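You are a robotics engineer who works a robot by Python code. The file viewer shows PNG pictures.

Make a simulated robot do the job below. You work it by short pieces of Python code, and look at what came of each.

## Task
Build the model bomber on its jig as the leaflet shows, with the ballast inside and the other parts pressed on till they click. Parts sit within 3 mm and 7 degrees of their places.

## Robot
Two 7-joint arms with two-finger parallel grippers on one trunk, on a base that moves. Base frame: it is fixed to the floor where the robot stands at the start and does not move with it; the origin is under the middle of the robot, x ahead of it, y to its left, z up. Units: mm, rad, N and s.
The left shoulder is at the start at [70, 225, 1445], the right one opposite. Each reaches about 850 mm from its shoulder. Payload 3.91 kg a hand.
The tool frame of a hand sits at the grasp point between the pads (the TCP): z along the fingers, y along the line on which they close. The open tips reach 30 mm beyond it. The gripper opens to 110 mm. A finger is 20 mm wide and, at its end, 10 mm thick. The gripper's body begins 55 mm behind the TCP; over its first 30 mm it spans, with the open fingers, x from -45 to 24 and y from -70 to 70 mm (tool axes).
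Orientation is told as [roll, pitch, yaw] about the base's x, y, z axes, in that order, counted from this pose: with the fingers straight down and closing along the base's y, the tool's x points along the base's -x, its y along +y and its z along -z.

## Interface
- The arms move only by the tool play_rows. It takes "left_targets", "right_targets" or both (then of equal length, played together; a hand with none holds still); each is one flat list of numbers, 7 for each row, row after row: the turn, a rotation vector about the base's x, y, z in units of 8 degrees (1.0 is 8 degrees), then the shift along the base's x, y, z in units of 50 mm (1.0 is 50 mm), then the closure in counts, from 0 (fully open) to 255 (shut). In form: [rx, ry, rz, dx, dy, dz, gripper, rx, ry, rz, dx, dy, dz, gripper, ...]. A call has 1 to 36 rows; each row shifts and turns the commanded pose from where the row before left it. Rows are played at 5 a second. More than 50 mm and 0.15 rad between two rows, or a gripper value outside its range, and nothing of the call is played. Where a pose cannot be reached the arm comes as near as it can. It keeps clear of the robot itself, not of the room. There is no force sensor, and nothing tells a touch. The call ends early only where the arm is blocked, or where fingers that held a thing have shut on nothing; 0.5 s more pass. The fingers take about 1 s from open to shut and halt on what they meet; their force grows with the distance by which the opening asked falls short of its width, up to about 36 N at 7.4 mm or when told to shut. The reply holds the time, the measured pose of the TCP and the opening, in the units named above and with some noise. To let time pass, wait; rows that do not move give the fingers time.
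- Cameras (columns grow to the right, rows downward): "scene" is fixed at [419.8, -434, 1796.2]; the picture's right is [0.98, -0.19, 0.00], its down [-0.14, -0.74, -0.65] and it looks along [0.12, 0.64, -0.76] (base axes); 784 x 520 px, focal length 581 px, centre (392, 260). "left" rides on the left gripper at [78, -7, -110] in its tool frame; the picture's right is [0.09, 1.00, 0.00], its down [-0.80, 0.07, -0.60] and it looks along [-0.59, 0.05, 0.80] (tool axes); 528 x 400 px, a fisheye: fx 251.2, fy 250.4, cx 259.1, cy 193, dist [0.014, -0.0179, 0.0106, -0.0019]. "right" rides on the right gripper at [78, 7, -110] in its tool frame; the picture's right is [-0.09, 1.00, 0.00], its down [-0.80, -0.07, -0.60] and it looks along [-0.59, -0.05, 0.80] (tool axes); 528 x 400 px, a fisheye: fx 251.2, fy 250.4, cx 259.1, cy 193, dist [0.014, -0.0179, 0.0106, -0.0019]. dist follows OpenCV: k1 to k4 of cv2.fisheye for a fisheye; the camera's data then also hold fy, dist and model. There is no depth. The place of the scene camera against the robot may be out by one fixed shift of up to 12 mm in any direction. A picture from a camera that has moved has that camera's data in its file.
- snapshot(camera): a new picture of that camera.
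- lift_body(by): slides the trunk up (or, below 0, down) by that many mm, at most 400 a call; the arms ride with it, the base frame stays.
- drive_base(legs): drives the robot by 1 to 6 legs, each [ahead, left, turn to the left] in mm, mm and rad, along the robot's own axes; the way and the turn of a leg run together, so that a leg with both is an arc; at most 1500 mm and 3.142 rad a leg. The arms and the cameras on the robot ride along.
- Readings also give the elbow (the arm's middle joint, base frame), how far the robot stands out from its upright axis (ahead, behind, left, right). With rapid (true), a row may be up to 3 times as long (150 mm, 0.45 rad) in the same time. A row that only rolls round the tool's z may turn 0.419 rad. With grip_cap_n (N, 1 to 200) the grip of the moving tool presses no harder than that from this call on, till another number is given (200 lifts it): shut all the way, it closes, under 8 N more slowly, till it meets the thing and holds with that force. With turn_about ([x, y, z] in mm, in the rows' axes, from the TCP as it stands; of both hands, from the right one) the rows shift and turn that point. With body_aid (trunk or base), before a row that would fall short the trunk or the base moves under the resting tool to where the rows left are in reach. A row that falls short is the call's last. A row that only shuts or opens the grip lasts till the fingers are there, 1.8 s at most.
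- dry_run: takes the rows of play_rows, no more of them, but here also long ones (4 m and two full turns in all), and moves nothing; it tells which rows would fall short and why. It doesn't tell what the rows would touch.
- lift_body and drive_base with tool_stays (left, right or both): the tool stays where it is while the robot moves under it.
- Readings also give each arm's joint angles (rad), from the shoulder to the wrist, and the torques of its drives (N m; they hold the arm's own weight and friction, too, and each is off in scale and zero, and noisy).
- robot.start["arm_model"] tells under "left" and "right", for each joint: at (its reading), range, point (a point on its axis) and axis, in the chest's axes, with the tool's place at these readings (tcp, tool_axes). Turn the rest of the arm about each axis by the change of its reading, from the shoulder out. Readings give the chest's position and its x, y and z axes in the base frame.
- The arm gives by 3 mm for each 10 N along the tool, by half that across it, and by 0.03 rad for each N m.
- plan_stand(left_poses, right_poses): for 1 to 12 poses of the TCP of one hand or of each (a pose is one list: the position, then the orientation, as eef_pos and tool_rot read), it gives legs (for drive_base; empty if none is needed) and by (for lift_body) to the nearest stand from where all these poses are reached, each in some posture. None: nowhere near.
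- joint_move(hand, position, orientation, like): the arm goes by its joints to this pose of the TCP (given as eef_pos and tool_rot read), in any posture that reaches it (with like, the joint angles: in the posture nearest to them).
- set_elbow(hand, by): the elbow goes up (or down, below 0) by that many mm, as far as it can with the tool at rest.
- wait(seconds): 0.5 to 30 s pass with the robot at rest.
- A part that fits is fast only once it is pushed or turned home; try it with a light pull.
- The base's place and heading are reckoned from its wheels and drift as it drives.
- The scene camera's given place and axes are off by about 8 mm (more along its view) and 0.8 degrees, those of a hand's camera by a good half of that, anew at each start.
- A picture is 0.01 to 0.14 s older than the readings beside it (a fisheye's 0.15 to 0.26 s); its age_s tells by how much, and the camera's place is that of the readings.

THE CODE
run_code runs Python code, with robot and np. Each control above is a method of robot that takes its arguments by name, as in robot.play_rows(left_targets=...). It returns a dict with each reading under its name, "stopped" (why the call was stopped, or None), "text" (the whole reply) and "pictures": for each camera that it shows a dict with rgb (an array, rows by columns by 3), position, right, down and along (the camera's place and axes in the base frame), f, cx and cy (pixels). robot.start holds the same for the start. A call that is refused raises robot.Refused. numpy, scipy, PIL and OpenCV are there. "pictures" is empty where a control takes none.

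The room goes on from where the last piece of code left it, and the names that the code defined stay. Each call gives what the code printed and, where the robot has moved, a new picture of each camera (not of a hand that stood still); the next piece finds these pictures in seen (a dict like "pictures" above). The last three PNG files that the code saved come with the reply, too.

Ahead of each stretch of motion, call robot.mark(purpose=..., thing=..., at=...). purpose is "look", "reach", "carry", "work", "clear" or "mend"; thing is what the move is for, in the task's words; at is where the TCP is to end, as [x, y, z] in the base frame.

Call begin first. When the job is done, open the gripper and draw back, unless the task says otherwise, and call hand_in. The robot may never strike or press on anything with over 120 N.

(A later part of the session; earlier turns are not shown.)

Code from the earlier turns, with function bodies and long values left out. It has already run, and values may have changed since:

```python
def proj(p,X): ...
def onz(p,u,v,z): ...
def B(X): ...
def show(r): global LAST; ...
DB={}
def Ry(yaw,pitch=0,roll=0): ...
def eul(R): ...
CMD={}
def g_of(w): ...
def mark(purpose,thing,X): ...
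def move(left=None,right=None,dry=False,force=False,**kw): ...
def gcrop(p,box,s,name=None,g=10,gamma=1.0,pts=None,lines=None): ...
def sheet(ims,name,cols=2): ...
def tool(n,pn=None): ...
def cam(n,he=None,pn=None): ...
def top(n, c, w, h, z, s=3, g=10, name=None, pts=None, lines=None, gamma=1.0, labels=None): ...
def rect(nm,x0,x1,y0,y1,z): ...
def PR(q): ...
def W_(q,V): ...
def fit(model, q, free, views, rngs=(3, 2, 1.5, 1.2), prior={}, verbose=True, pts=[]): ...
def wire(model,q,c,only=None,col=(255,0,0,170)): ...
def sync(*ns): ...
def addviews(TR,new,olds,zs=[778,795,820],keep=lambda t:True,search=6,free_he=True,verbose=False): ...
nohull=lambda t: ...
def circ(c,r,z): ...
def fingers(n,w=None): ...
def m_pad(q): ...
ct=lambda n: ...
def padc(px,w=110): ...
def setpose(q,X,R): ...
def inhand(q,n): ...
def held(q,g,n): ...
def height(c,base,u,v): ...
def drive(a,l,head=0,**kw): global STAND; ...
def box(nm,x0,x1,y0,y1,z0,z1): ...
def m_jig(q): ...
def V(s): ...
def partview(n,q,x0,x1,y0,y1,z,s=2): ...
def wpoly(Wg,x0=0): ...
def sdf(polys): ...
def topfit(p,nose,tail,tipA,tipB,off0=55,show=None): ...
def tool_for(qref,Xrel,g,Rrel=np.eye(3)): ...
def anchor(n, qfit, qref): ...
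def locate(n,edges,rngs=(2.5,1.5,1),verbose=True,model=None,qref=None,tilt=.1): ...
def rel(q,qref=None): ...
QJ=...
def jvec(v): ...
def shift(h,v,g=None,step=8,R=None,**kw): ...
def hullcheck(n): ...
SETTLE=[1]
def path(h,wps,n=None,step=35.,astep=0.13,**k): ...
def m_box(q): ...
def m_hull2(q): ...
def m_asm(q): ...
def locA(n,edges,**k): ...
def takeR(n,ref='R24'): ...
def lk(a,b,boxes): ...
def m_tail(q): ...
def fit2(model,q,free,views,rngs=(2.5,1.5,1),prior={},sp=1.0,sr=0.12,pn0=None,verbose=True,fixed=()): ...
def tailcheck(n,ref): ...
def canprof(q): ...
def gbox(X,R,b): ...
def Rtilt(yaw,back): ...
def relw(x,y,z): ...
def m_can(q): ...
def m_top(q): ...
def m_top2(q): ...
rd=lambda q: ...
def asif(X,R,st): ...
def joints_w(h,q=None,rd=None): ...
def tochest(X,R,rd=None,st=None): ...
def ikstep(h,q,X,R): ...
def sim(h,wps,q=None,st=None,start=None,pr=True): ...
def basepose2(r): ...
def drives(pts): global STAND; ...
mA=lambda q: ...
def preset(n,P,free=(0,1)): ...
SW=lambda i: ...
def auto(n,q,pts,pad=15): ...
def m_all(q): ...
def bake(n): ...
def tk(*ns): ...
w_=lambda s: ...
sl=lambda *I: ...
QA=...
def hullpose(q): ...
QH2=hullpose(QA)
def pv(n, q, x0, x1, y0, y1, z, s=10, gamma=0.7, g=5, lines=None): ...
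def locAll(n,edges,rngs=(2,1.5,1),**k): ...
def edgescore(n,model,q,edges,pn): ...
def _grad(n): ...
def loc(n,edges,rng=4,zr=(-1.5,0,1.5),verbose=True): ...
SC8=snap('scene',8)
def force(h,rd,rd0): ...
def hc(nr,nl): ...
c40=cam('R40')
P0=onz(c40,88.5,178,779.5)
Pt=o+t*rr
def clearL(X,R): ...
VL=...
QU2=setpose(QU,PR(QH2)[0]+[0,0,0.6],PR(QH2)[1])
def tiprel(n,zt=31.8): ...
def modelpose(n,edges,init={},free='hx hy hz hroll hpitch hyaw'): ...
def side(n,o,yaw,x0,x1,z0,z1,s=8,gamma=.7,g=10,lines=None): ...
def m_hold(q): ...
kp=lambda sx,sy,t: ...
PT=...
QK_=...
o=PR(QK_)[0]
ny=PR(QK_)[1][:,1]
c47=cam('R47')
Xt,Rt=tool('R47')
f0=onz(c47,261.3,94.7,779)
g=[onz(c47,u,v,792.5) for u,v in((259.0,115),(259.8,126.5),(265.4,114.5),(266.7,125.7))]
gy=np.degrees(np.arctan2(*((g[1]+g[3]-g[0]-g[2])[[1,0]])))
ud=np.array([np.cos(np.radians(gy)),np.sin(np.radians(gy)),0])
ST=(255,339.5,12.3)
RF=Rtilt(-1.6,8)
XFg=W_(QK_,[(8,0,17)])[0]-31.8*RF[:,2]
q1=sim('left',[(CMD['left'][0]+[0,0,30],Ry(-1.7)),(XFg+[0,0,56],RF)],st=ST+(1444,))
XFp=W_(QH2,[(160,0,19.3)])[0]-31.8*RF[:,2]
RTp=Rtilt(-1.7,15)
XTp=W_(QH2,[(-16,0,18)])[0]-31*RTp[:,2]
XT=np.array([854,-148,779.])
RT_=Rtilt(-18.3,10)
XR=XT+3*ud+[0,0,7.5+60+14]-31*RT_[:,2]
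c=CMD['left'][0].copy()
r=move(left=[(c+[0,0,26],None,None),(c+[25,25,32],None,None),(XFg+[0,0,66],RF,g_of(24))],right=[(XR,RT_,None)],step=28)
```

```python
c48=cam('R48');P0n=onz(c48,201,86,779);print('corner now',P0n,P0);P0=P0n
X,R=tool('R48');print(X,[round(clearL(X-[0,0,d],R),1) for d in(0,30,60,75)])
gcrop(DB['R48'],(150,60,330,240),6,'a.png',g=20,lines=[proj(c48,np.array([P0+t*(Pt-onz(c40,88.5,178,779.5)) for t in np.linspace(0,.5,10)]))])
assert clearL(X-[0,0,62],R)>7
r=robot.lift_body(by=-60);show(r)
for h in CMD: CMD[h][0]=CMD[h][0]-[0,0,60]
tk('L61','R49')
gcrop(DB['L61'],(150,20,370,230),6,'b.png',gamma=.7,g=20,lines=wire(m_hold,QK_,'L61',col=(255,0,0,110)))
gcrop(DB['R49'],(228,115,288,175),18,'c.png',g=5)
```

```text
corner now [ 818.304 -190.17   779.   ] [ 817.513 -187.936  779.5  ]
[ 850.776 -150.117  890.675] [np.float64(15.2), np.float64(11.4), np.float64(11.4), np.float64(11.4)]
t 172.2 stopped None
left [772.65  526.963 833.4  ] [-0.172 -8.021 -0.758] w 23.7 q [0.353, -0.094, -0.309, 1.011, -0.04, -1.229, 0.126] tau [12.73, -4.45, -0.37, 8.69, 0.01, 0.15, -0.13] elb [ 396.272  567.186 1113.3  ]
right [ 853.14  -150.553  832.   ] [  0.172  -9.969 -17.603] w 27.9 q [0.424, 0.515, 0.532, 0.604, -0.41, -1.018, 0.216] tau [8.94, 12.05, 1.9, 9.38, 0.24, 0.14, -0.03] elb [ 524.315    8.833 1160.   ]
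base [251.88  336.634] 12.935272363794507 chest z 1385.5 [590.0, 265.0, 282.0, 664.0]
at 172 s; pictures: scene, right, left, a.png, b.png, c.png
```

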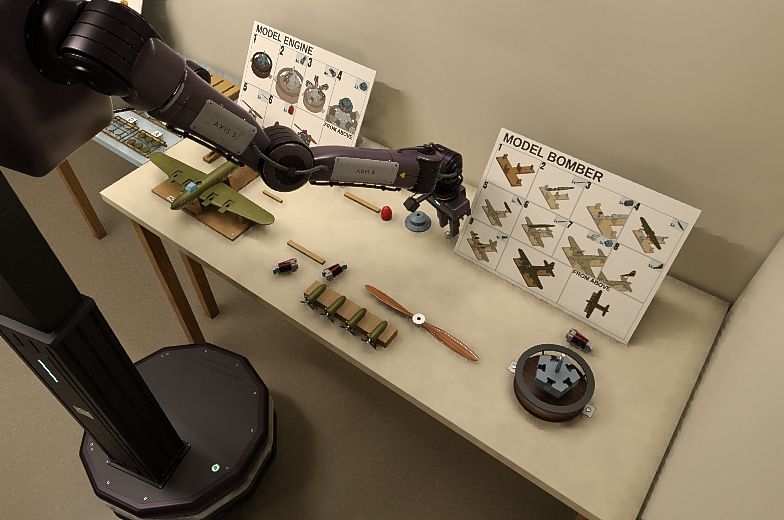

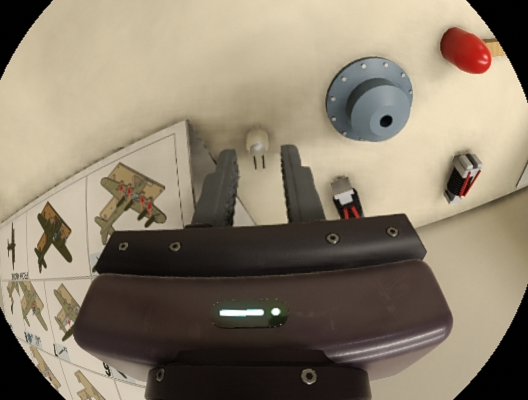

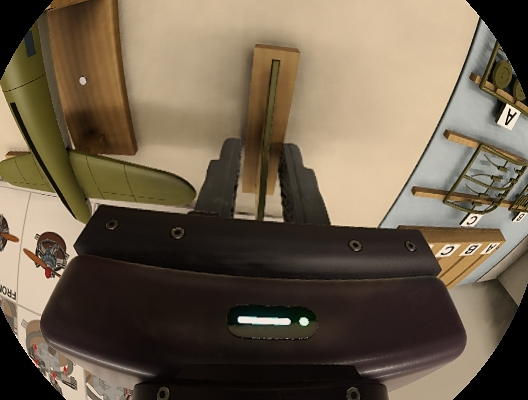

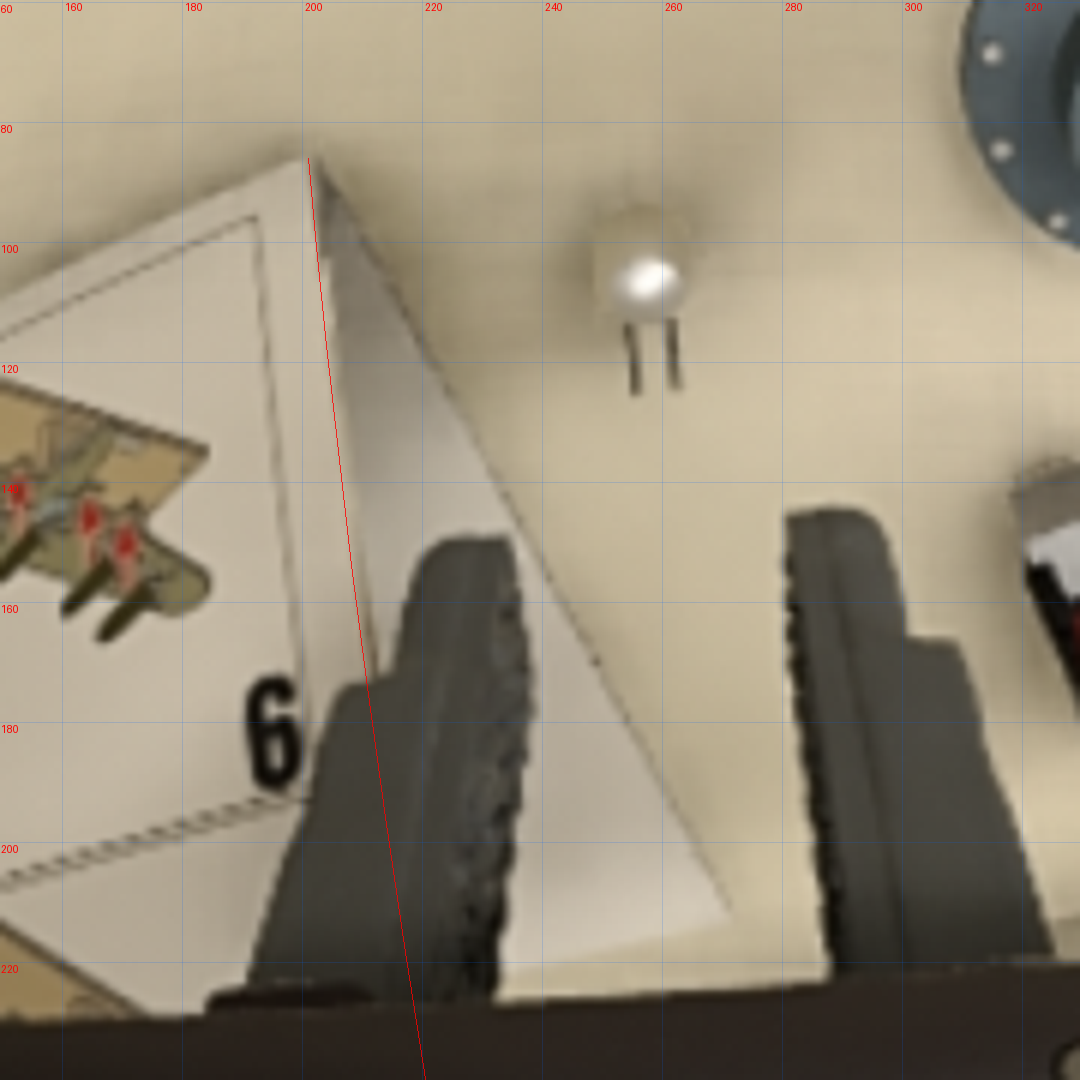

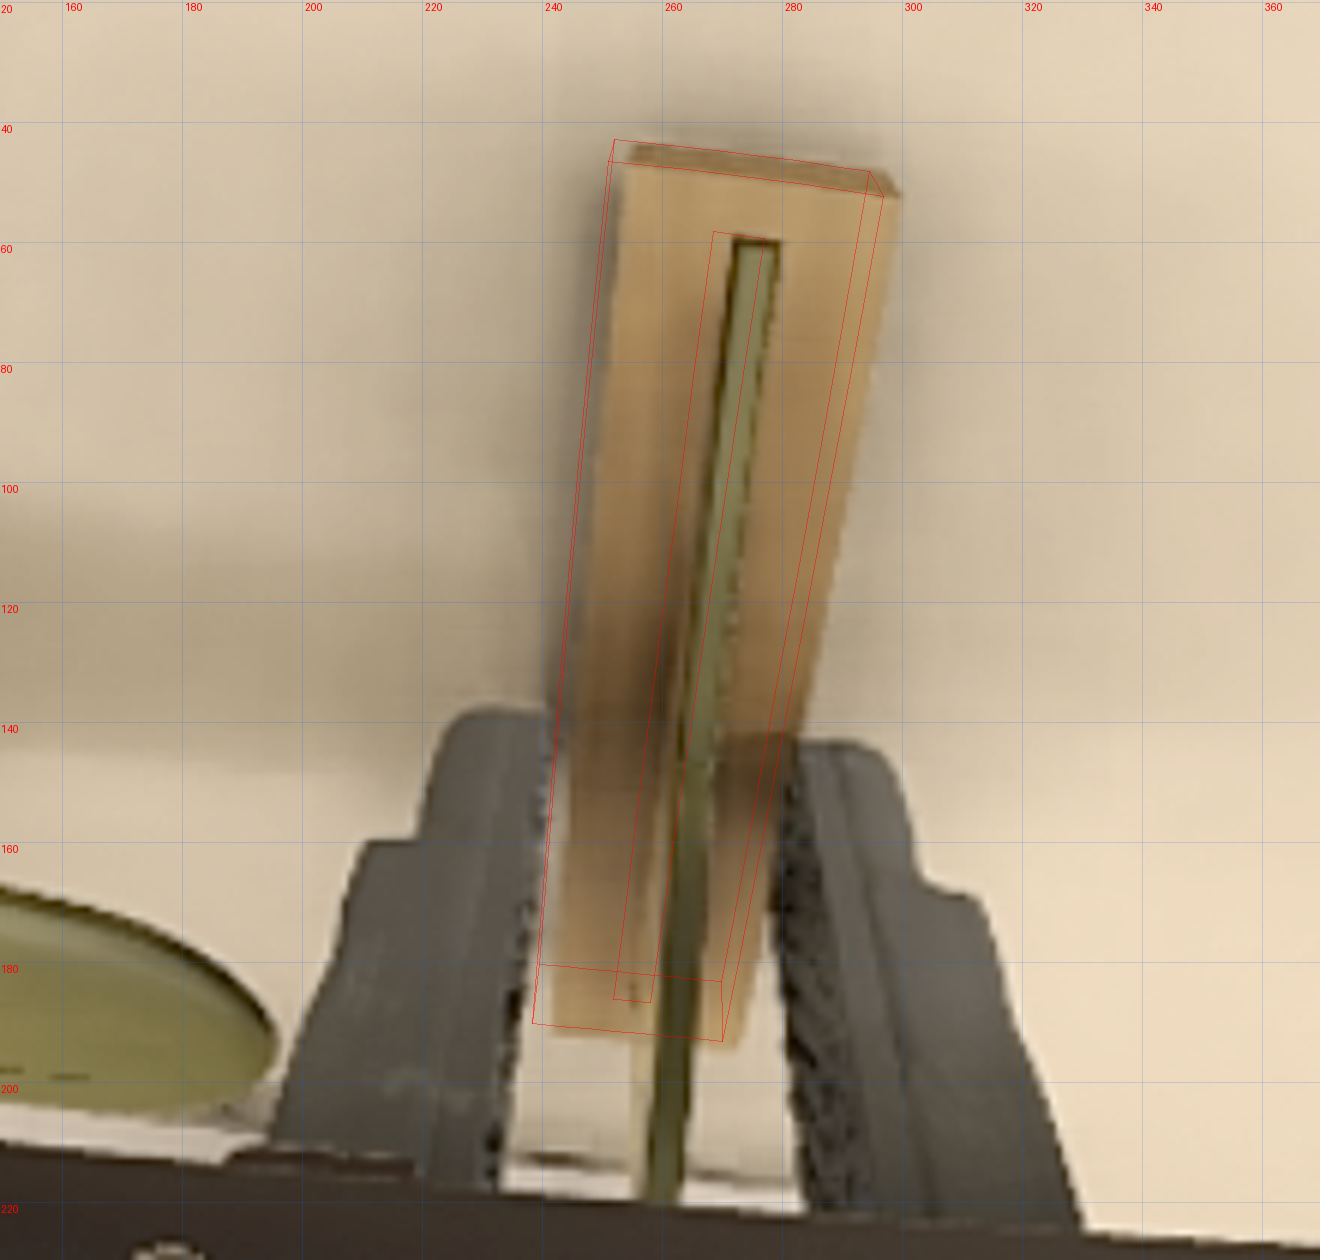

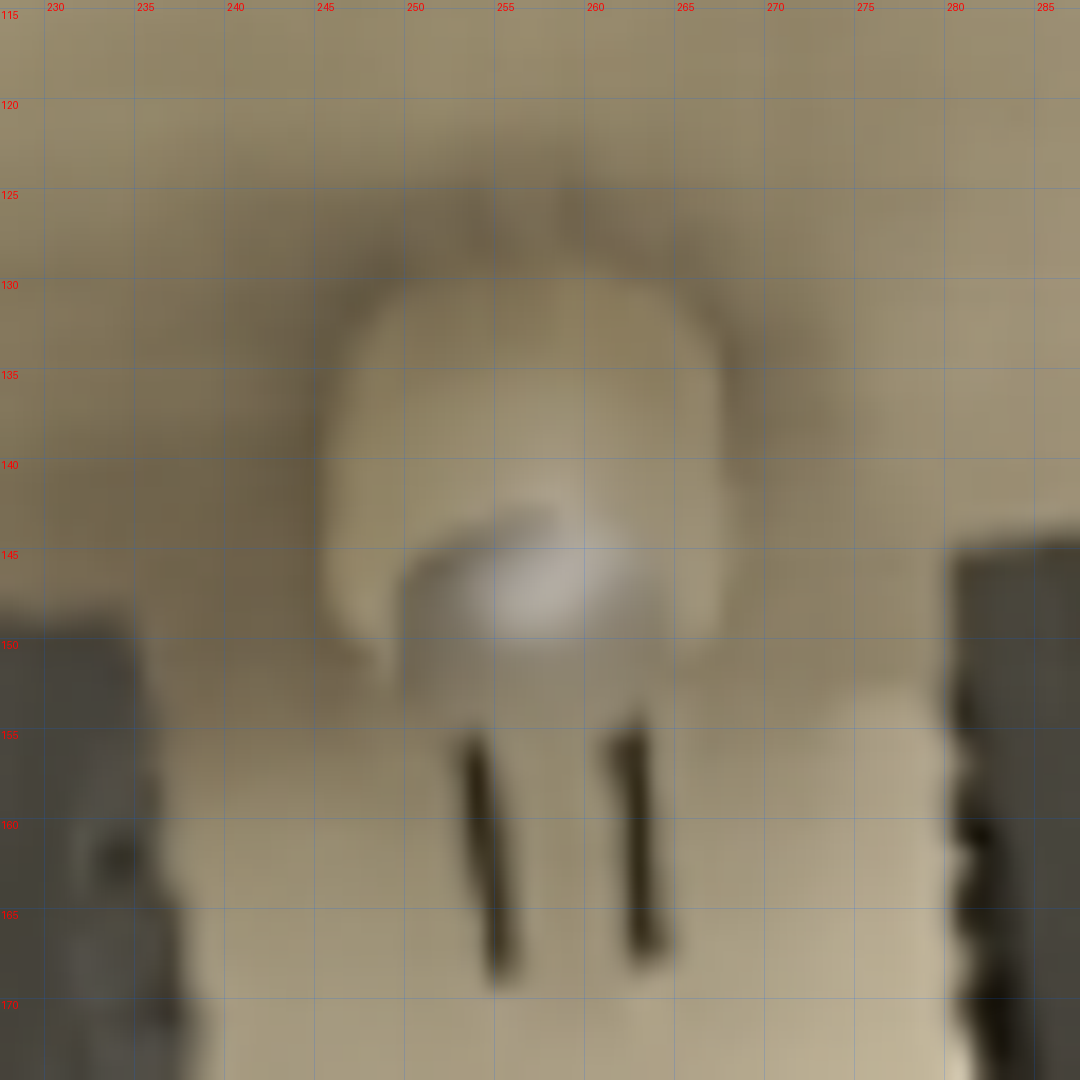

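```python
def tur_lines(q,n,col=(255,0,0,150)):
    c=cam(n);t=np.linspace(0,2*np.pi,37);L=[]
    for z,rr in[(0,q['r']),(q['hc'],q['r'])]+[(q['hc']+q['hd']*np.sin(p),q['r']*np.cos(p)) for p in(0.5,0.9,1.25)]:
        L.append((proj(c,W_(q,np.c_[rr*np.cos(t),rr*np.sin(t),0*t+z])),col))
    for s in(-1,1): L.append((proj(c,W_(q,[(6,3*s,q['gz']),(q['gl'],3*s,q['gz2'])])),(0,255,255,200)))
    return L
c49=cam('R49');print(tool('R49')[0],eul(tool('R49')[1]))
f0=onz(c49,256.5,129.0,779.5);pl,pr=onz(c49,245.3,143,784),onz(c49,267.9,141,784);print(f0,pl,pr,np.linalg.norm(pl-pr))
g=[onz(c49,u,v,792.5) for u,v in((253.7,155.5),(255.4,169),(262.5,154.5),(263.5,168))];gy=np.degrees(np.arctan2(*((g[1]+g[3]-g[0]-g[2])[[1,0]])));print(np.round(g,1),gy)
ud=np.array([np.cos(np.radians(gy)),np.sin(np.radians(gy)),0]);m=(pl+pr)/2;C0=m+ud*((f0-m)@ud+7.4)
QT_=dict(X=C0[0],Y=C0[1],Z=779.5,roll=0,pitch=0,yaw=gy,r=7.4,hc=10,hd=7,gz=12.5,gz2=14,gl=18)
ims=[gcrop(DB['R49'],(234,122,280,174),15,g=5,lines=tur_lines(QT_,'R49'))]
for n,P in(('L5',((63.7,99),(56,88))),('L4',((96,84),(89.5,75)))):
    q=dict(QT_);c=cam(n);A,B_=[onz(c,u,v,779.5) for u,v in P];mid=(A+B_)/2;d=np.cross(B_-A,[0,0,1]);d/=np.linalg.norm(d);d*=np.sign(d[0]);C=mid+d*np.sqrt(max(7.4**2-np.sum((A-mid)**2),0));q['X'],q['Y']=C[:2];print(n,C)
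    u,v=proj(c,np.array((857,-143,790.))).astype(int);ims.append(gcrop(DB[n],(u-25,v-20,u+21,v+32),15,g=5,lines=tur_lines(q,n)))
ims.append(gcrop(DB['R49'],(234,122,280,174),15,g=5,gamma=.8))
sheet(ims,'a.png')
```

```text
[ 850.685 -148.666  831.333] [  0.237 -10.146 -18.157]
[ 846.533 -147.676  779.5  ] [ 851.544 -158.572  784.   ] [ 856.419 -143.224  784.   ] 16.10359112166282
[[ 858.3 -155.   792.5]
 [ 870.3 -159.   792.5]
 [ 859.9 -149.1  792.5]
 [ 871.8 -153.2  792.5]] -18.786832592879122
L5 [ 858.23  -142.823  779.5  ]
L4 [ 857.149 -143.167  779.5  ]
at 172 s; pictures: a.png
```

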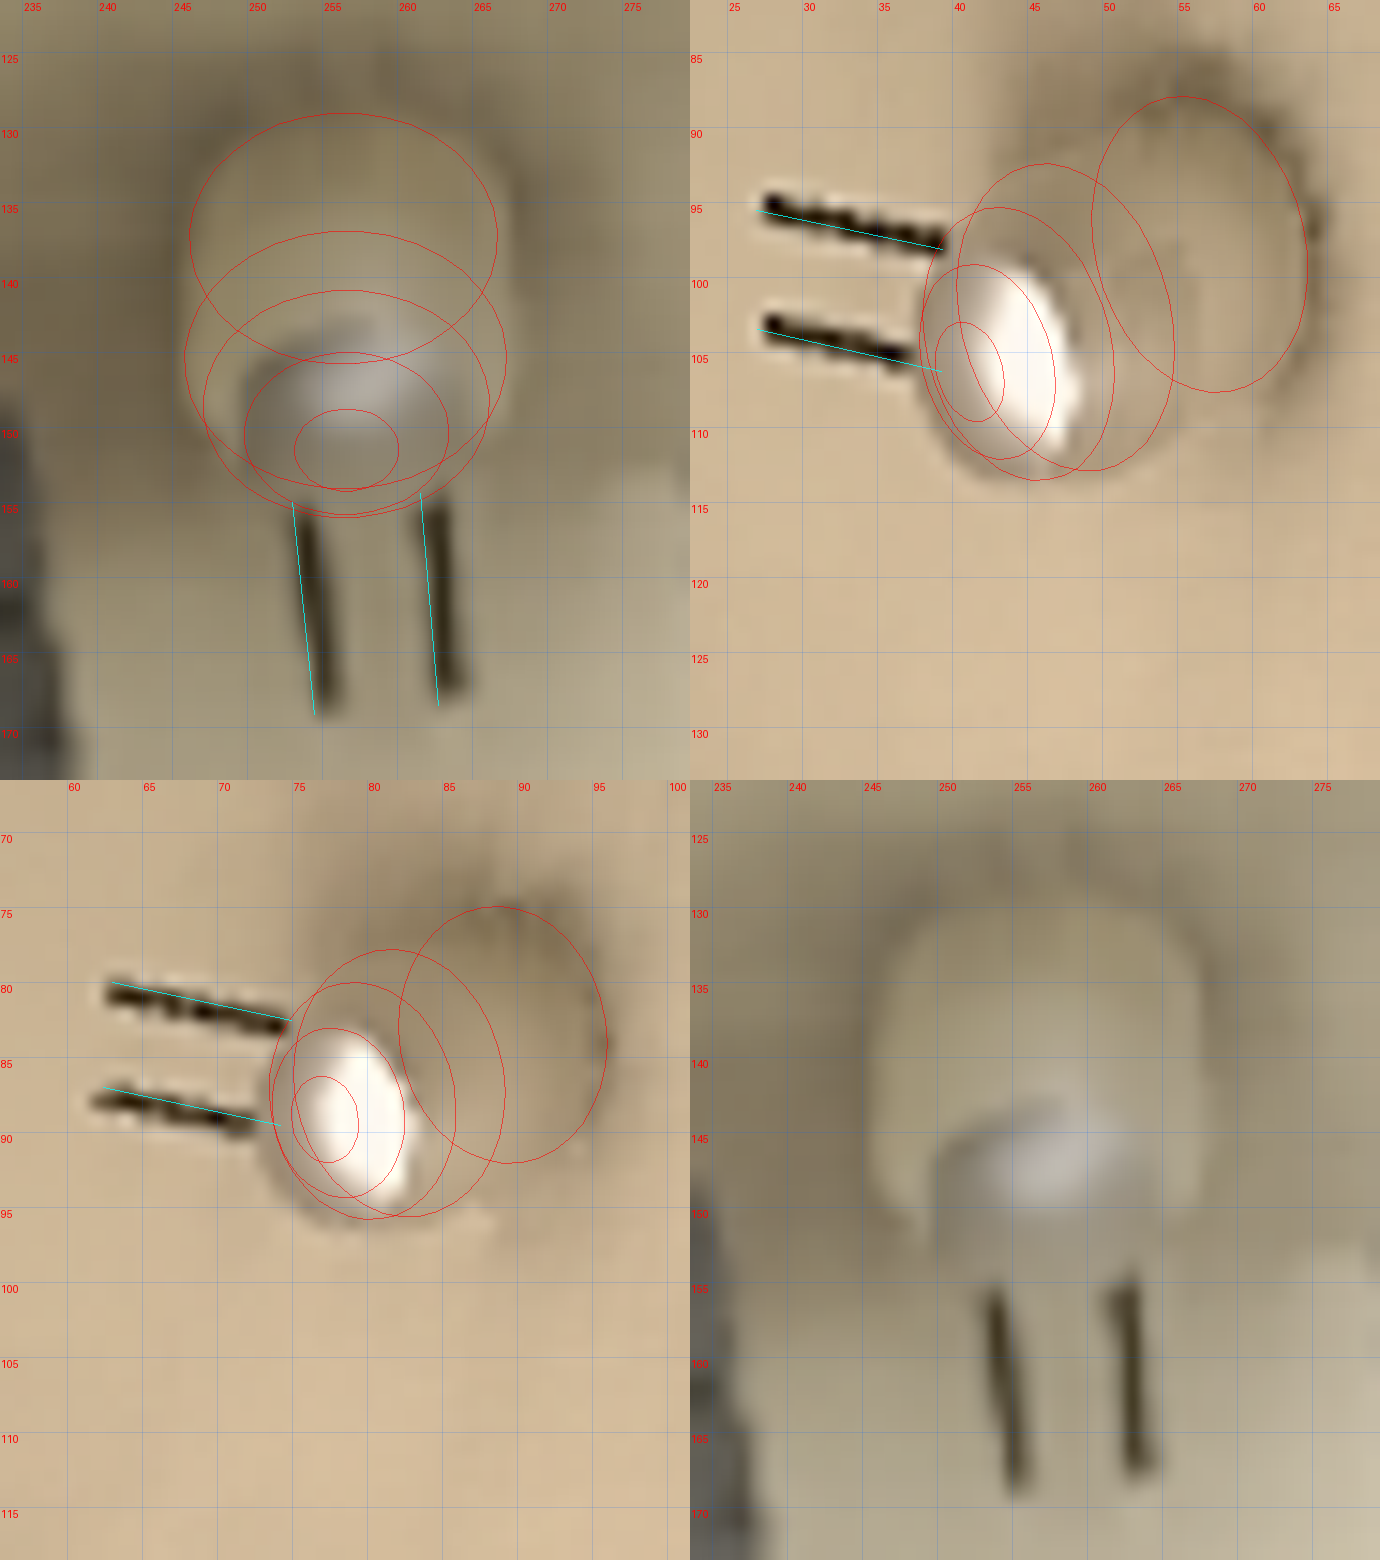

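```python
EK='K1f K0f K1r:0,.5 K1l:0,.5 K1b:0,.3 K1b:.75,1 Sf K1r:.65,1 K1l:.65,1'
q=dict(QK_);q['Y']+=1.8;q['X']+=1.5;q60=fit(m_hold,q,'X Y Z yaw',[('L60',EK.replace('K0f ',''))],rngs=(2,1.5,1))
q=dict(QK_);q['Y']+=1.8;q['X']+=.5;q61=fit(m_hold,q,'X Y Z yaw',[('L61',EK)],rngs=(2,1.5,1))
print(tool('L60')[0],tool('L61')[0],eul(tool('L61')[1]));inhand(q61,'L61')
FP=[(-48.5,12.7),(0.5,28),(13,54),(22,61),(32,61),(42,52),(47.5,35),(48.5,12)]
def m_fin(q):
    M={}
    for s,sn in((-1,'r'),(1,'l')):
        for i in range(len(FP)-1): M['P%d%s'%(i,sn)]=((FP[i][0],s*q['t']/2,FP[i][1]),(FP[i+1][0],s*q['t']/2,FP[i+1][1]))
        M['Vf'+sn]=((-48.5,s*q['t']/2,q['zb']),(-48.5,s*q['t']/2,12.7));M['Vb'+sn]=((48.5,s*q['t']/2,q['zb']),(48.5,s*q['t']/2,12))
    M.update(rect('B',-48.5,48.5,-q['t']/2,q['t']/2,q['zb']));M['N']=((-48.5,-q['t']/2,12.7),(-48.5,q['t']/2,12.7));return M
QF=dict(q61);QF.update(t=4,zb=4)
qf=fit(m_fin,QF,'Y yaw roll t',[('L61','P0l P1l:0,.8 P1r:0,.8'),('L61','P0r:.3,1')],rngs=(1.2,1),prior=dict(roll=1.));inhand(qf,'L61')
gcrop(DB['L61'],(235,40,305,225),7,'a.png',gamma=.7,g=20,lines=wire(m_fin,qf,'L61',col=(255,0,0,110)))
gcrop(DB['L60'],(20,0,220,180),7,'b.png',gamma=.7,g=20,lines=wire(m_top2,QU2,'L60',col=(255,0,0,110))+wire(m_jig,QJ,'L60',col=(0,0,255,90)))
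```

```text
X=773.96(0.15) Y=534.34(0.07) Z=782.66(0.36) yaw=-1.23(0.11)
  rms 0.40 off: [('L60', 'K1l', -0.38), ('L60', 'K1b', -0.38), ('L60', 'Sf', -1.18)]
X=774.15(0.07) Y=534.62(0.05) Z=779.23(0.17) yaw=-1.31(0.08)
  rms 0.25 off: []
[779.754 532.059 892.483] [778.157 532.272 832.453] [-0.136 -8.15  -1.19 ]
in hand: origin [11.56  2.39 52.11] rpy [ 0.12  8.15 -0.1 ]
Y=535.37(0.39) yaw=-1.28(0.40) roll=1.14(0.63) t=3.64(0.10)
  rms 0.47 off: [('L61', 'P1r', -0.48), ('L61', 'P0r', 0.35)]
in hand: origin [11.57  3.13 52.1 ] rpy [ 1.27  8.15 -0.07]
at 172 s; pictures: a.png, b.png
```

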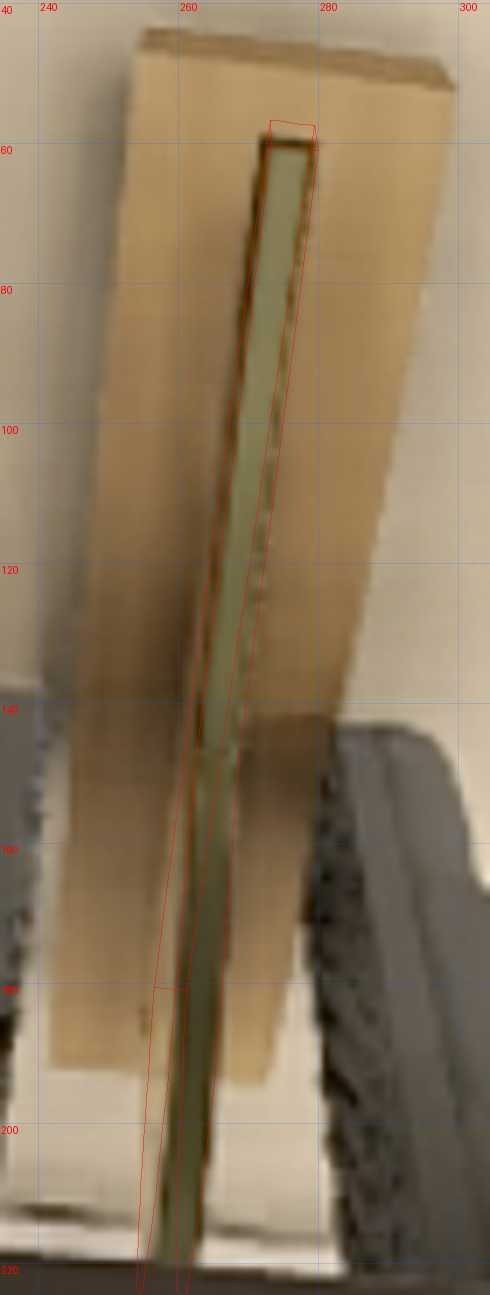

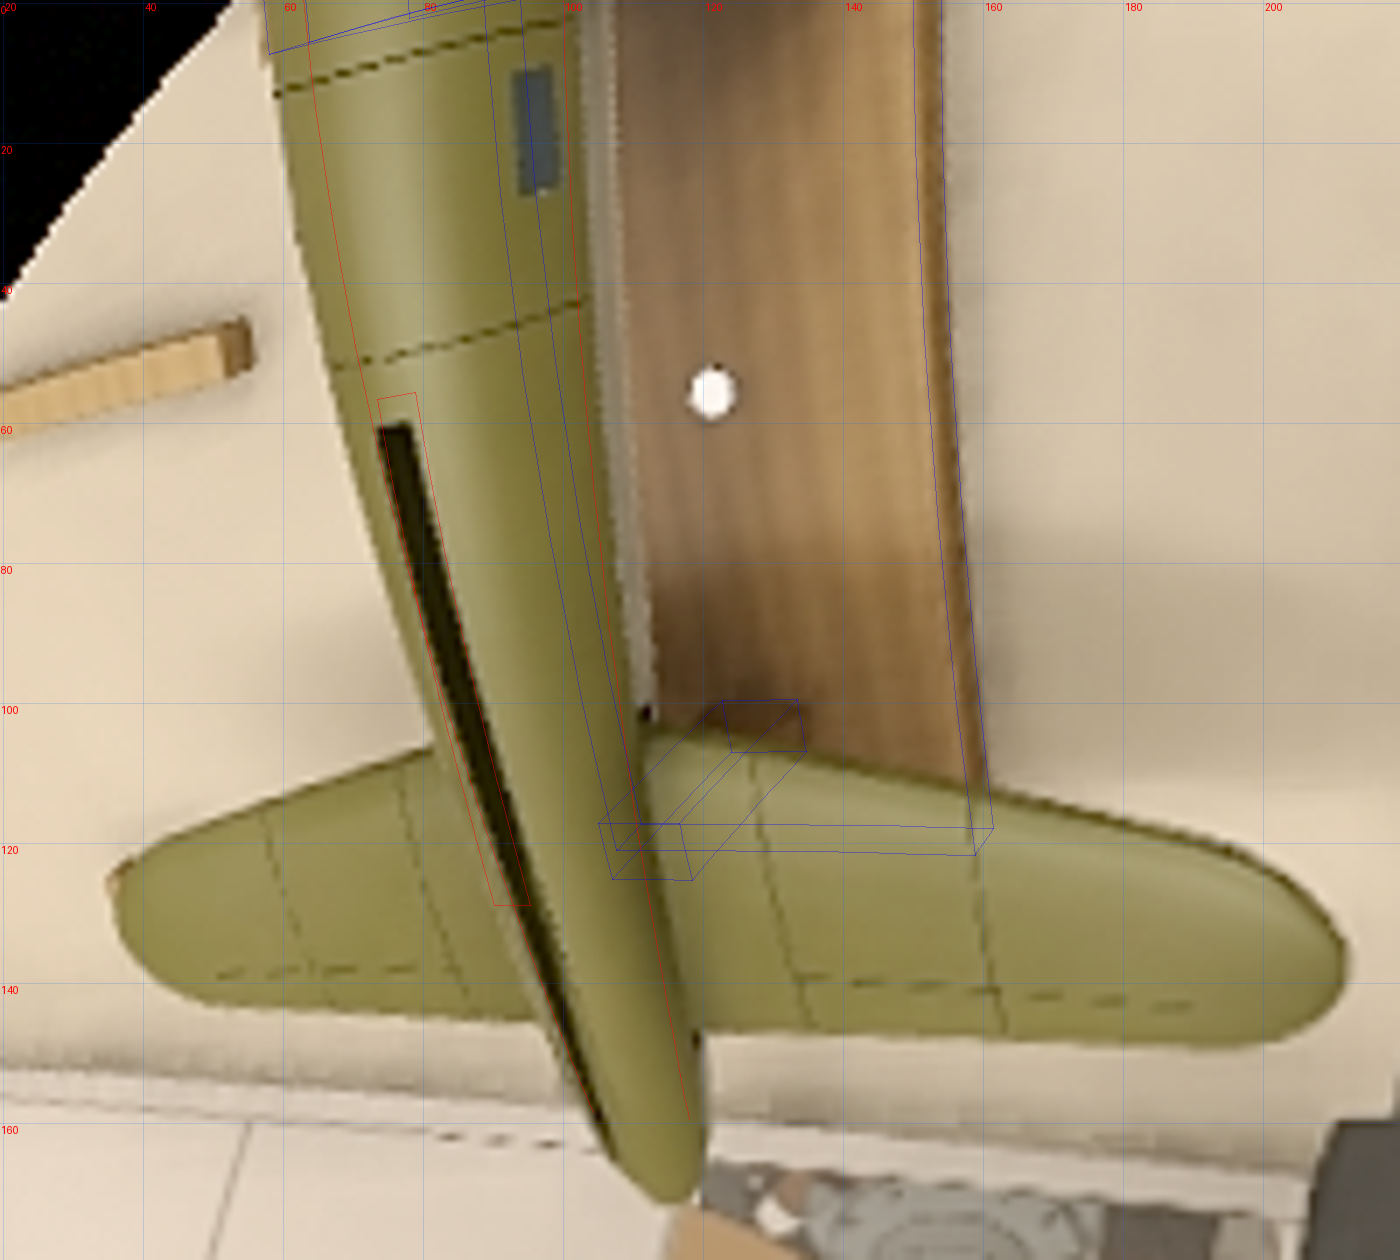

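```python
sync('L61','R49')
RF=Rtilt(q61['yaw'],8);XFg=W_(q61,[(8,-0.2,17)])[0]-31.8*RF[:,2]
vd=np.array([-ud[1],ud[0],0]);RT_=Rtilt(-18.6,10);XRg=np.r_[C0[:2],779.5+7.7]+3*ud+0.3*vd-31*RT_[:,2]
print(XFg-CMD['left'][0],XRg-CMD['right'][0],clearL(XRg,RT_))
SETTLE[0]=2
r=move(left=[(XFg,RF,None)],right=[(XRg,RT_,None)],step=7)
tk('L62','R50')
q62=fit(m_hold,q61,'X Y Z yaw',[('L62',EK)],rngs=(3,2,1.5,1));inhand(q62,'L62')
print(tool('R50')[0],eul(tool('R50')[1]))
gcrop(DB['L62'],(235,40,305,225),7,'a.png',gamma=.7,g=20,lines=wire(m_hold,q62,'L62',col=(255,0,0,110)))
gcrop(DB['R50'],(225,128,292,188),16,'b.png',g=5,gamma=.8,lines=tur_lines(QT_,'R50',col=(255,0,0,80)))
```

```text
sync left [ 0.1  -0.33  0.61] [-0.14 -0.15  0.39]
sync right [-1.05 -1.41  0.3 ] [ 0.18 -0.21  0.18]
[-0.438  2.064 -4.734] [  0.479  -0.975 -13.604] 11.845488500652975
3 rows: every row is in reach
left t=173.3 cmd [777.7 534.3 827.7] [-0.   -8.   -1.31] | read [773.9 529.9 827.6] w 23.7
   q [0.356, -0.093, -0.307, 0.99, -0.042, -1.211, 0.124] tau [12.45, -3.95, -0.12, 8.81, 0.02, 0.02, -0.09] elb [ 396.  567. 1112.] trunk 60.0
right t=173.3 cmd [ 851.2 -149.6  817.7] [ -0.  -10.  -18.6] | read [ 853.6 -151.5  817.4] w 27.9
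   q [0.475, 0.534, 0.503, 0.49, -0.361, -0.956, 0.178] tau [8.38, 10.79, 1.9, 9.52, 0.13, 0.04, 0.06] elb [ 533.    4. 1168.] trunk 60.0
EXTRA ["left joints allow a turn about the tool's z of: [5.585, -0.349]", "right joints allow a turn about the tool's z of: [4.014, -3.491]"]
X=772.93(0.07) Y=534.24(0.06) Z=783.20(0.17) yaw=-1.90(0.10)
  rms 0.44 off: [('L62', 'K1r', 0.7), ('L62', 'K1l', -0.56)]
in hand: origin [12.44  0.47 42.53] rpy [ 0.14  8.1  -0.5 ]
[ 851.485 -150.743  818.246] [  0.163 -10.03  -18.693]
at 173 s; pictures: scene, right, left, a.png, b.png
```

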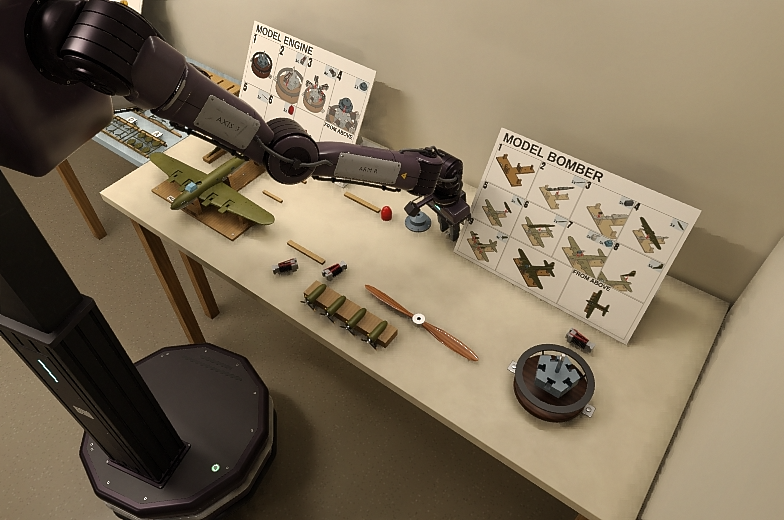

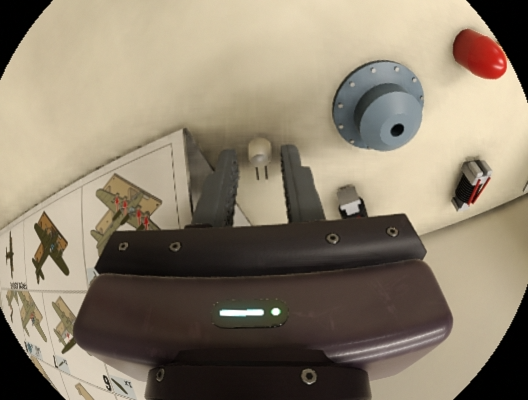

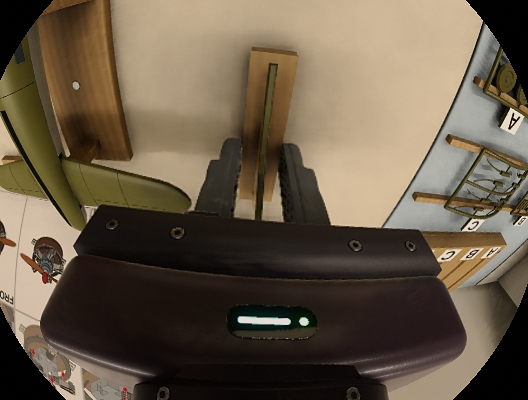

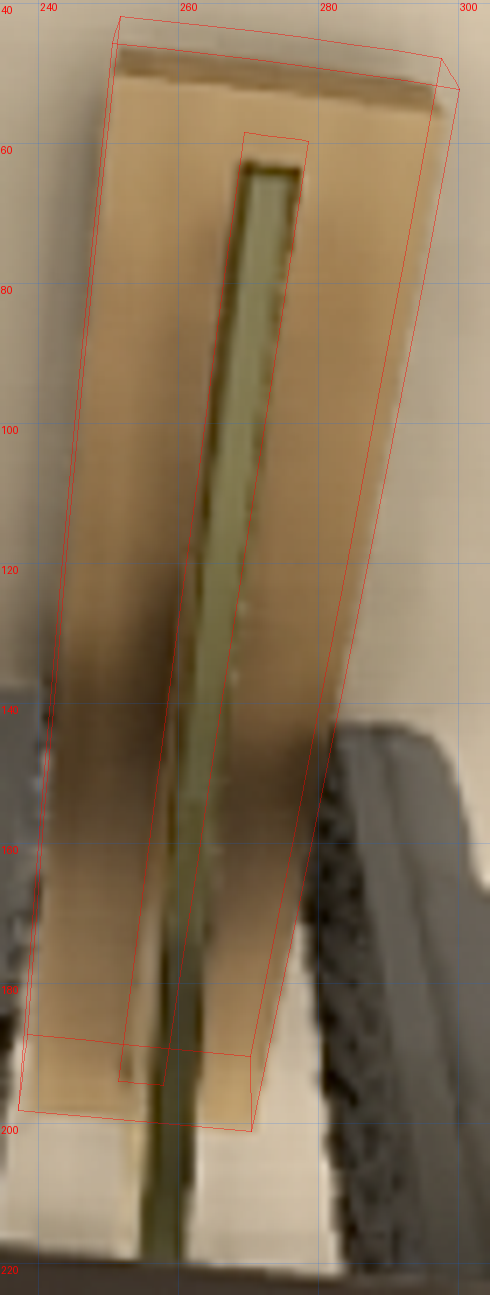

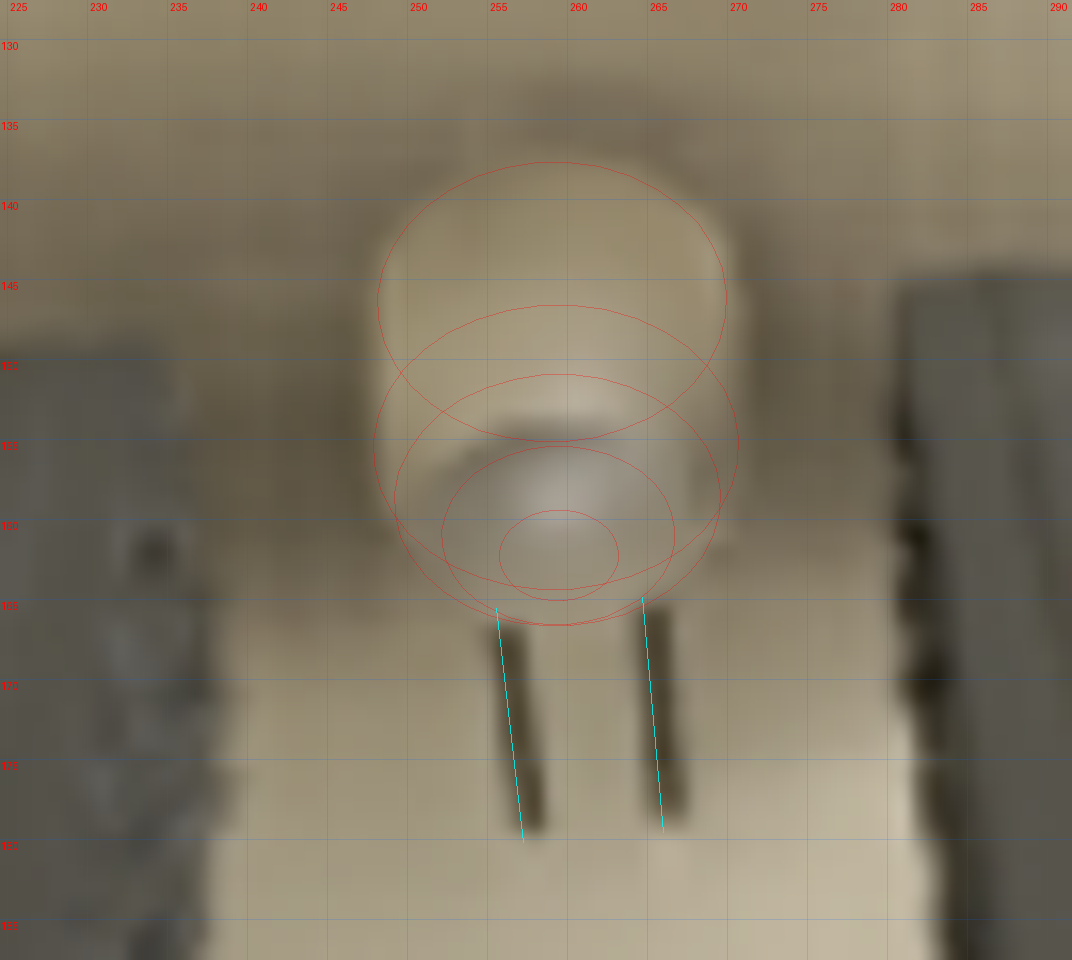

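```python
q=dict(q61);q['X']+=1.3;q62=fit(m_hold,q,'X Y Z yaw',[('L62',EK)],rngs=(1.8,1.5,1));gF0=inhand(q62,'L62')
assert abs(gF0[0][1]-0.2)<1
SETTLE[0]=0
r=move(left=[(None,None,255)],right=[(None,None,255)])
tk('L63','R51')
lk('R50','R51',dict(dome=(335,62,420,150),corner=(175,120,200,145),guns=(252,167,272,184)));lk('L62','L63',dict(hold=(248,40,300,70),scr=(66,78,86,94),let=(480,95,520,130)))
q63=fit(m_hold,held(q62,gF0,'L63'),'X Y yaw',[('L63','K1f K0f K1r:0,.45 K1l:0,.45 Sf')],rngs=(1.8,1.5,1));gF1=inhand(q63,'L63')
gcrop(DB['L63'],(235,40,305,225),7,'a.png',gamma=.7,g=20,lines=wire(m_hold,q63,'L63',col=(255,0,0,110)))
DB['R51']['tool']=DB['R50']['tool'];qt=dict(QT_);qt['X'],qt['Y']=(PR(QT_)[0]-0.8*vd)[:2]
gcrop(DB['R51'],(225,128,292,188),16,'b.png',g=5,gamma=.8,lines=tur_lines(qt,'R51',col=(255,0,0,80)));gT=inhand(qt,'R51')
```

```text
X=775.84(0.07) Y=534.53(0.05) Z=780.39(0.18) yaw=-1.49(0.08)
  rms 0.25 off: []
in hand: origin [ 9.96  0.85 45.72] rpy [ 0.2  8.1 -0.1]
1 rows: every row is in reach
left t=174.2 cmd [777.7 534.3 827.7] [-0.   -8.   -1.31] | read [773.  530.3 826.9] w 3.3
   q [0.361, -0.094, -0.307, 0.981, -0.04, -1.208, 0.124] tau [12.21, -4.21, -0.62, 8.69, -0.03, 0.09, -0.12] elb [ 398.  567. 1115.] trunk 60.0
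right t=174.2 cmd [ 851.2 -149.6  817.7] [ -0.  -10.  -18.6] | read [ 853.3 -152.1  818.5] w 12.8
   q [0.478, 0.534, 0.501, 0.483, -0.36, -0.955, 0.176] tau [8.65, 10.8, 1.89, 9.2, 0.13, 0.08, 0.03] elb [ 533.    4. 1168.] trunk 60.0
EXTRA ["left joints allow a turn about the tool's z of: [5.585, -0.349]", "right joints allow a turn about the tool's z of: [4.014, -3.491]"]
dome [-0.15  0.02] | corner [-0.48 -0.03] | guns [-1.38  1.59] | 
hold [-0.5  -1.06] | scr [-1.07 -0.59] | let [ 0.39 -0.62] | 
X=775.33(0.05) Y=533.83(0.13) yaw=-1.49(0.21)
  rms 0.20 off: []
in hand: origin [10.54  0.44 45.64] rpy [ 0.19  8.1  -0.18]
in hand: origin [ 5.05 -0.25 38.45] rpy [-0.18 10.03 -0.12]
at 174 s; pictures: scene, right, left, a.png, b.png
```

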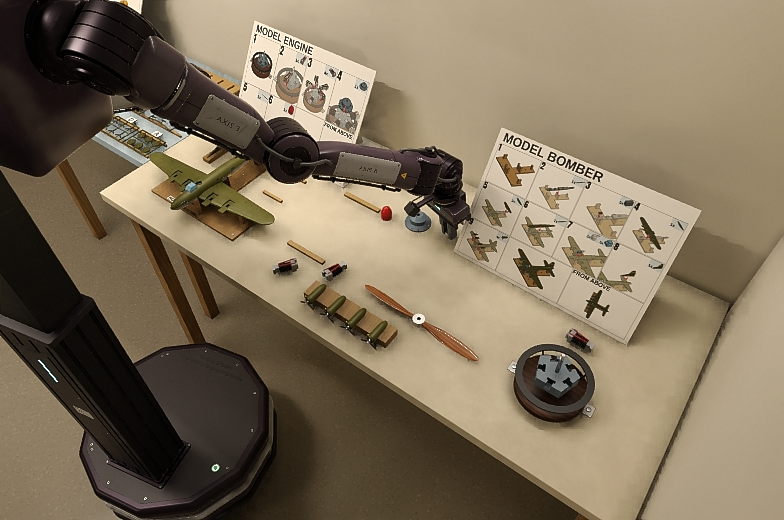

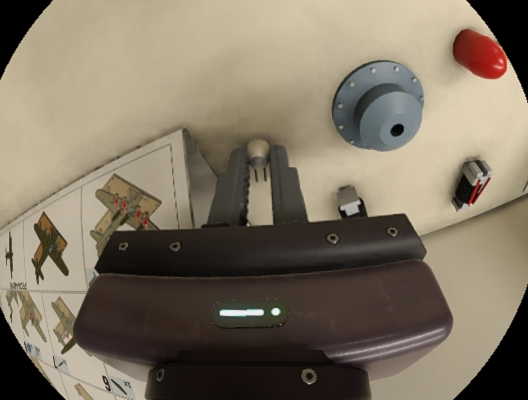

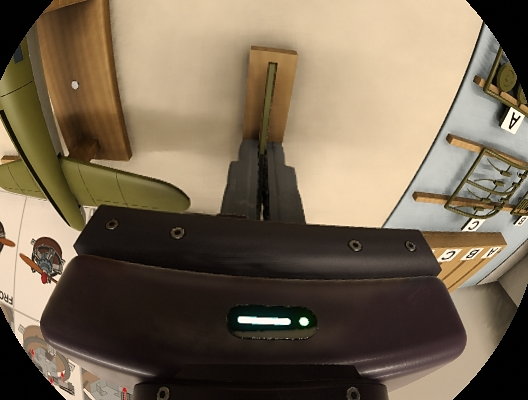

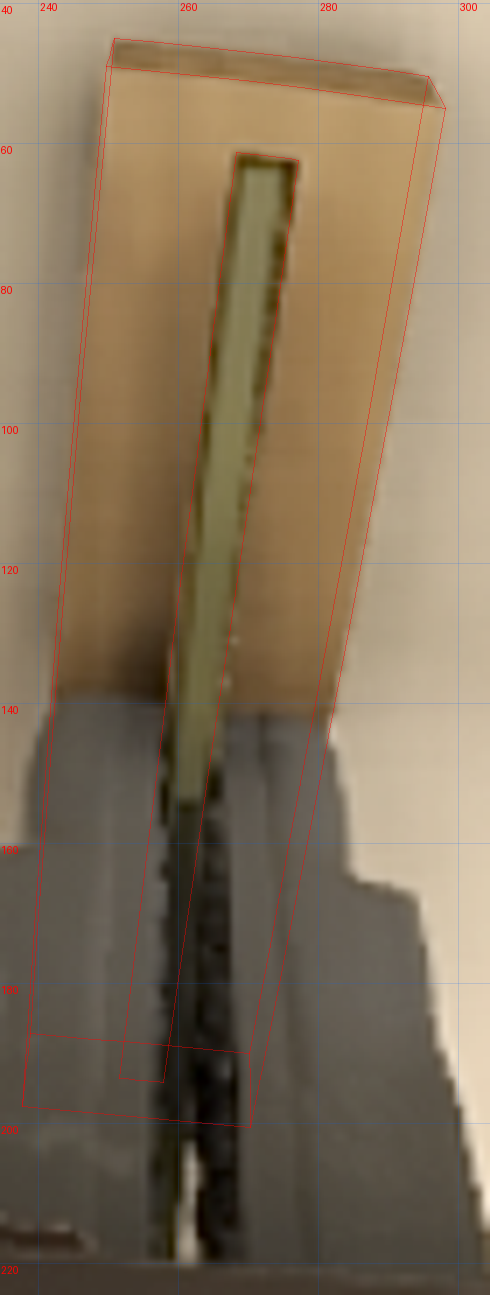

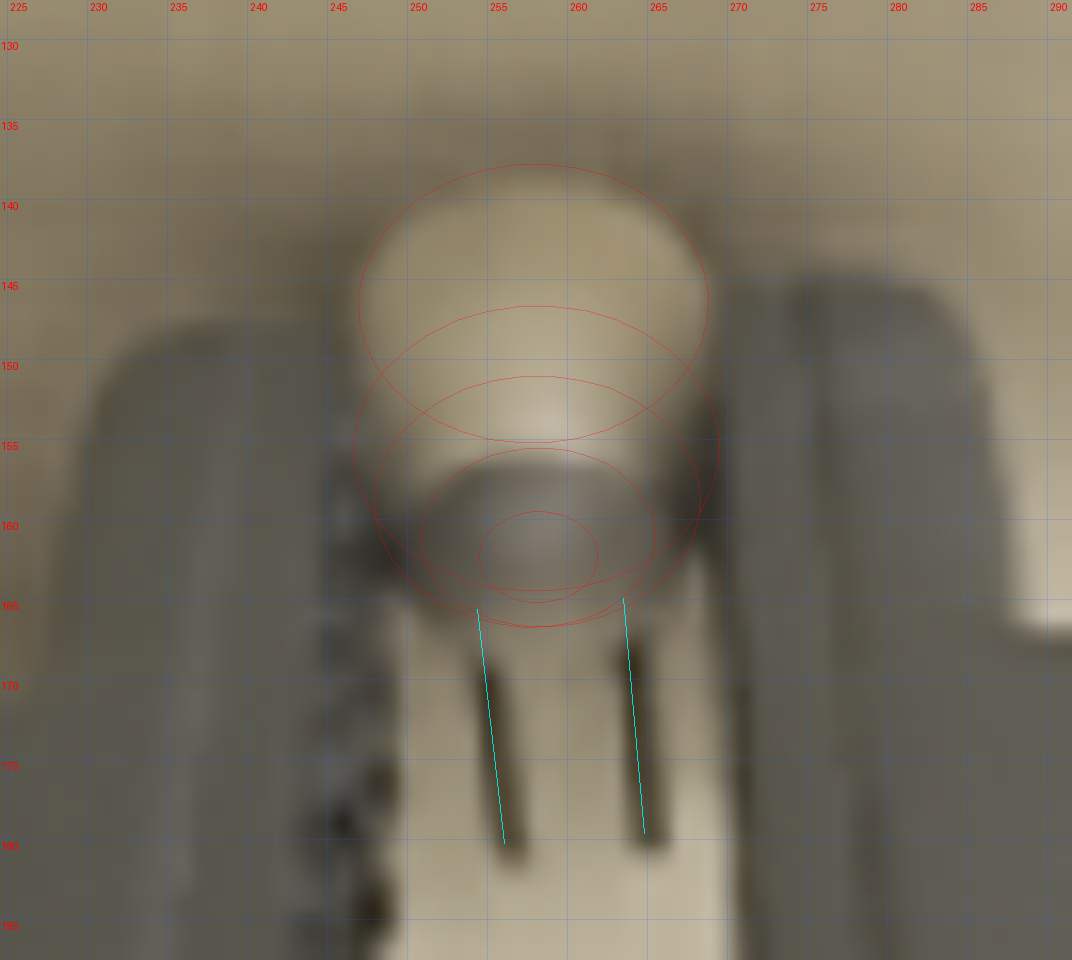

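```python
qt['X'],qt['Y']=(PR(qt)[0]+1.2*ud+0.25*vd)[:2];gT=inhand(qt,'R51');QT2=qt
XTU=-15.7
Xh,Rh=tool_for(QH2,(XTU+1,0,26),gT);print(Xh,eul(Rh))
cR=CMD['right'][0].copy();cL=CMD['left'][0].copy()
WR=[(cR+[-3,2,25],None,None),(cR+[-30,40,62],None,None),(Xh+[12,-50,8],Rh,None),(Xh,Rh,None)]
mark('carry','turret',Xh-[0,0,17])
SETTLE[0]=3
r=move(right=WR,left=[(cL+[0,0,30],None,None),(cL+[-1,-12,77],None,None)],step=35)
tk('R52','L64')
VR='A1f:0,.38 A1f:.62,1 A1r:0,.4 A1l:0,.4 '+sl(0,1,2,3)+' wT0f wT1f wT2f wT3f wT0r:0,.3 wT1r:0,.25 wT2l:0,.25 wT3l:0,.3'
loc('R52',VR)
qt=held(QT2,gT,'R52');print('turret rel',rel(qt,QH2));lk('R51','R52',dict(guns=(252,169,268,184)))
gcrop(DB['R52'],(80,20,440,230),4.4,'a.png',gamma=.7,g=20,lines=wire(m_all,QA,'R52',col=(255,0,0,70)))
gcrop(DB['R52'],(220,95,300,190),12,'b.png',gamma=.6,g=10,lines=wire(m_top2,QU2,'R52',col=(255,0,0,90))+tur_lines(qt,'R52',col=(0,255,255,80)))
```

```text
in hand: origin [ 3.87 -0.01 38.66] rpy [-0.18 10.03 -0.12]
[599.699 409.534 898.979] [ 0.519 -9.894 -1.667]
20 rows: every row is in reach
left t=179.8 cmd [776.7 522.3 904.7] [-0.   -8.   -1.31] | read [772.7 518.7 903.1] w 3.2
   q [0.316, -0.093, -0.328, 1.26, -0.035, -1.445, 0.14] tau [12.78, -4.86, -0.61, 8.84, 0.05, 0.1, -0.11] elb [ 388.  564. 1108.] trunk 60.0
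right t=179.8 cmd [599.7 409.5 899. ] [ 0.52 -9.89 -1.67] | read [599.7 405.6 899.3] w 12.8
   q [0.007, 0.222, -0.826, 1.784, -0.115, -1.541, 1.204] tau [4.84, -3.89, 2.12, 10.19, 0.33, 0.01, 0.05] elb [ 397.   85. 1090.] trunk 60.0
EXTRA ["left joints allow a turn about the tool's z of: [5.585, -0.524]", "right joints allow a turn about the tool's z of: [3.142, -5.411]"]
hx=-60.16(1.00)
  rms 0.31 off: [('R52', 'A1f', -0.56), ('R52', 'A1r', 0.88), ('R52', 'A1l', 0.5), ('R52', 'wE2b', 0.47), ('R52', 'wE3b', 0.46)]
   R52 [ 0.09  1.96 -0.68] [ 0.1   0.16 -0.53]
turret rel (array([-10.78,   1.79,  25.95]), array([-0.27,  0.34, -0.71]))
guns [-0.03 -0.01] |
at 180 s; pictures: scene, right, left, a.png, b.png
```

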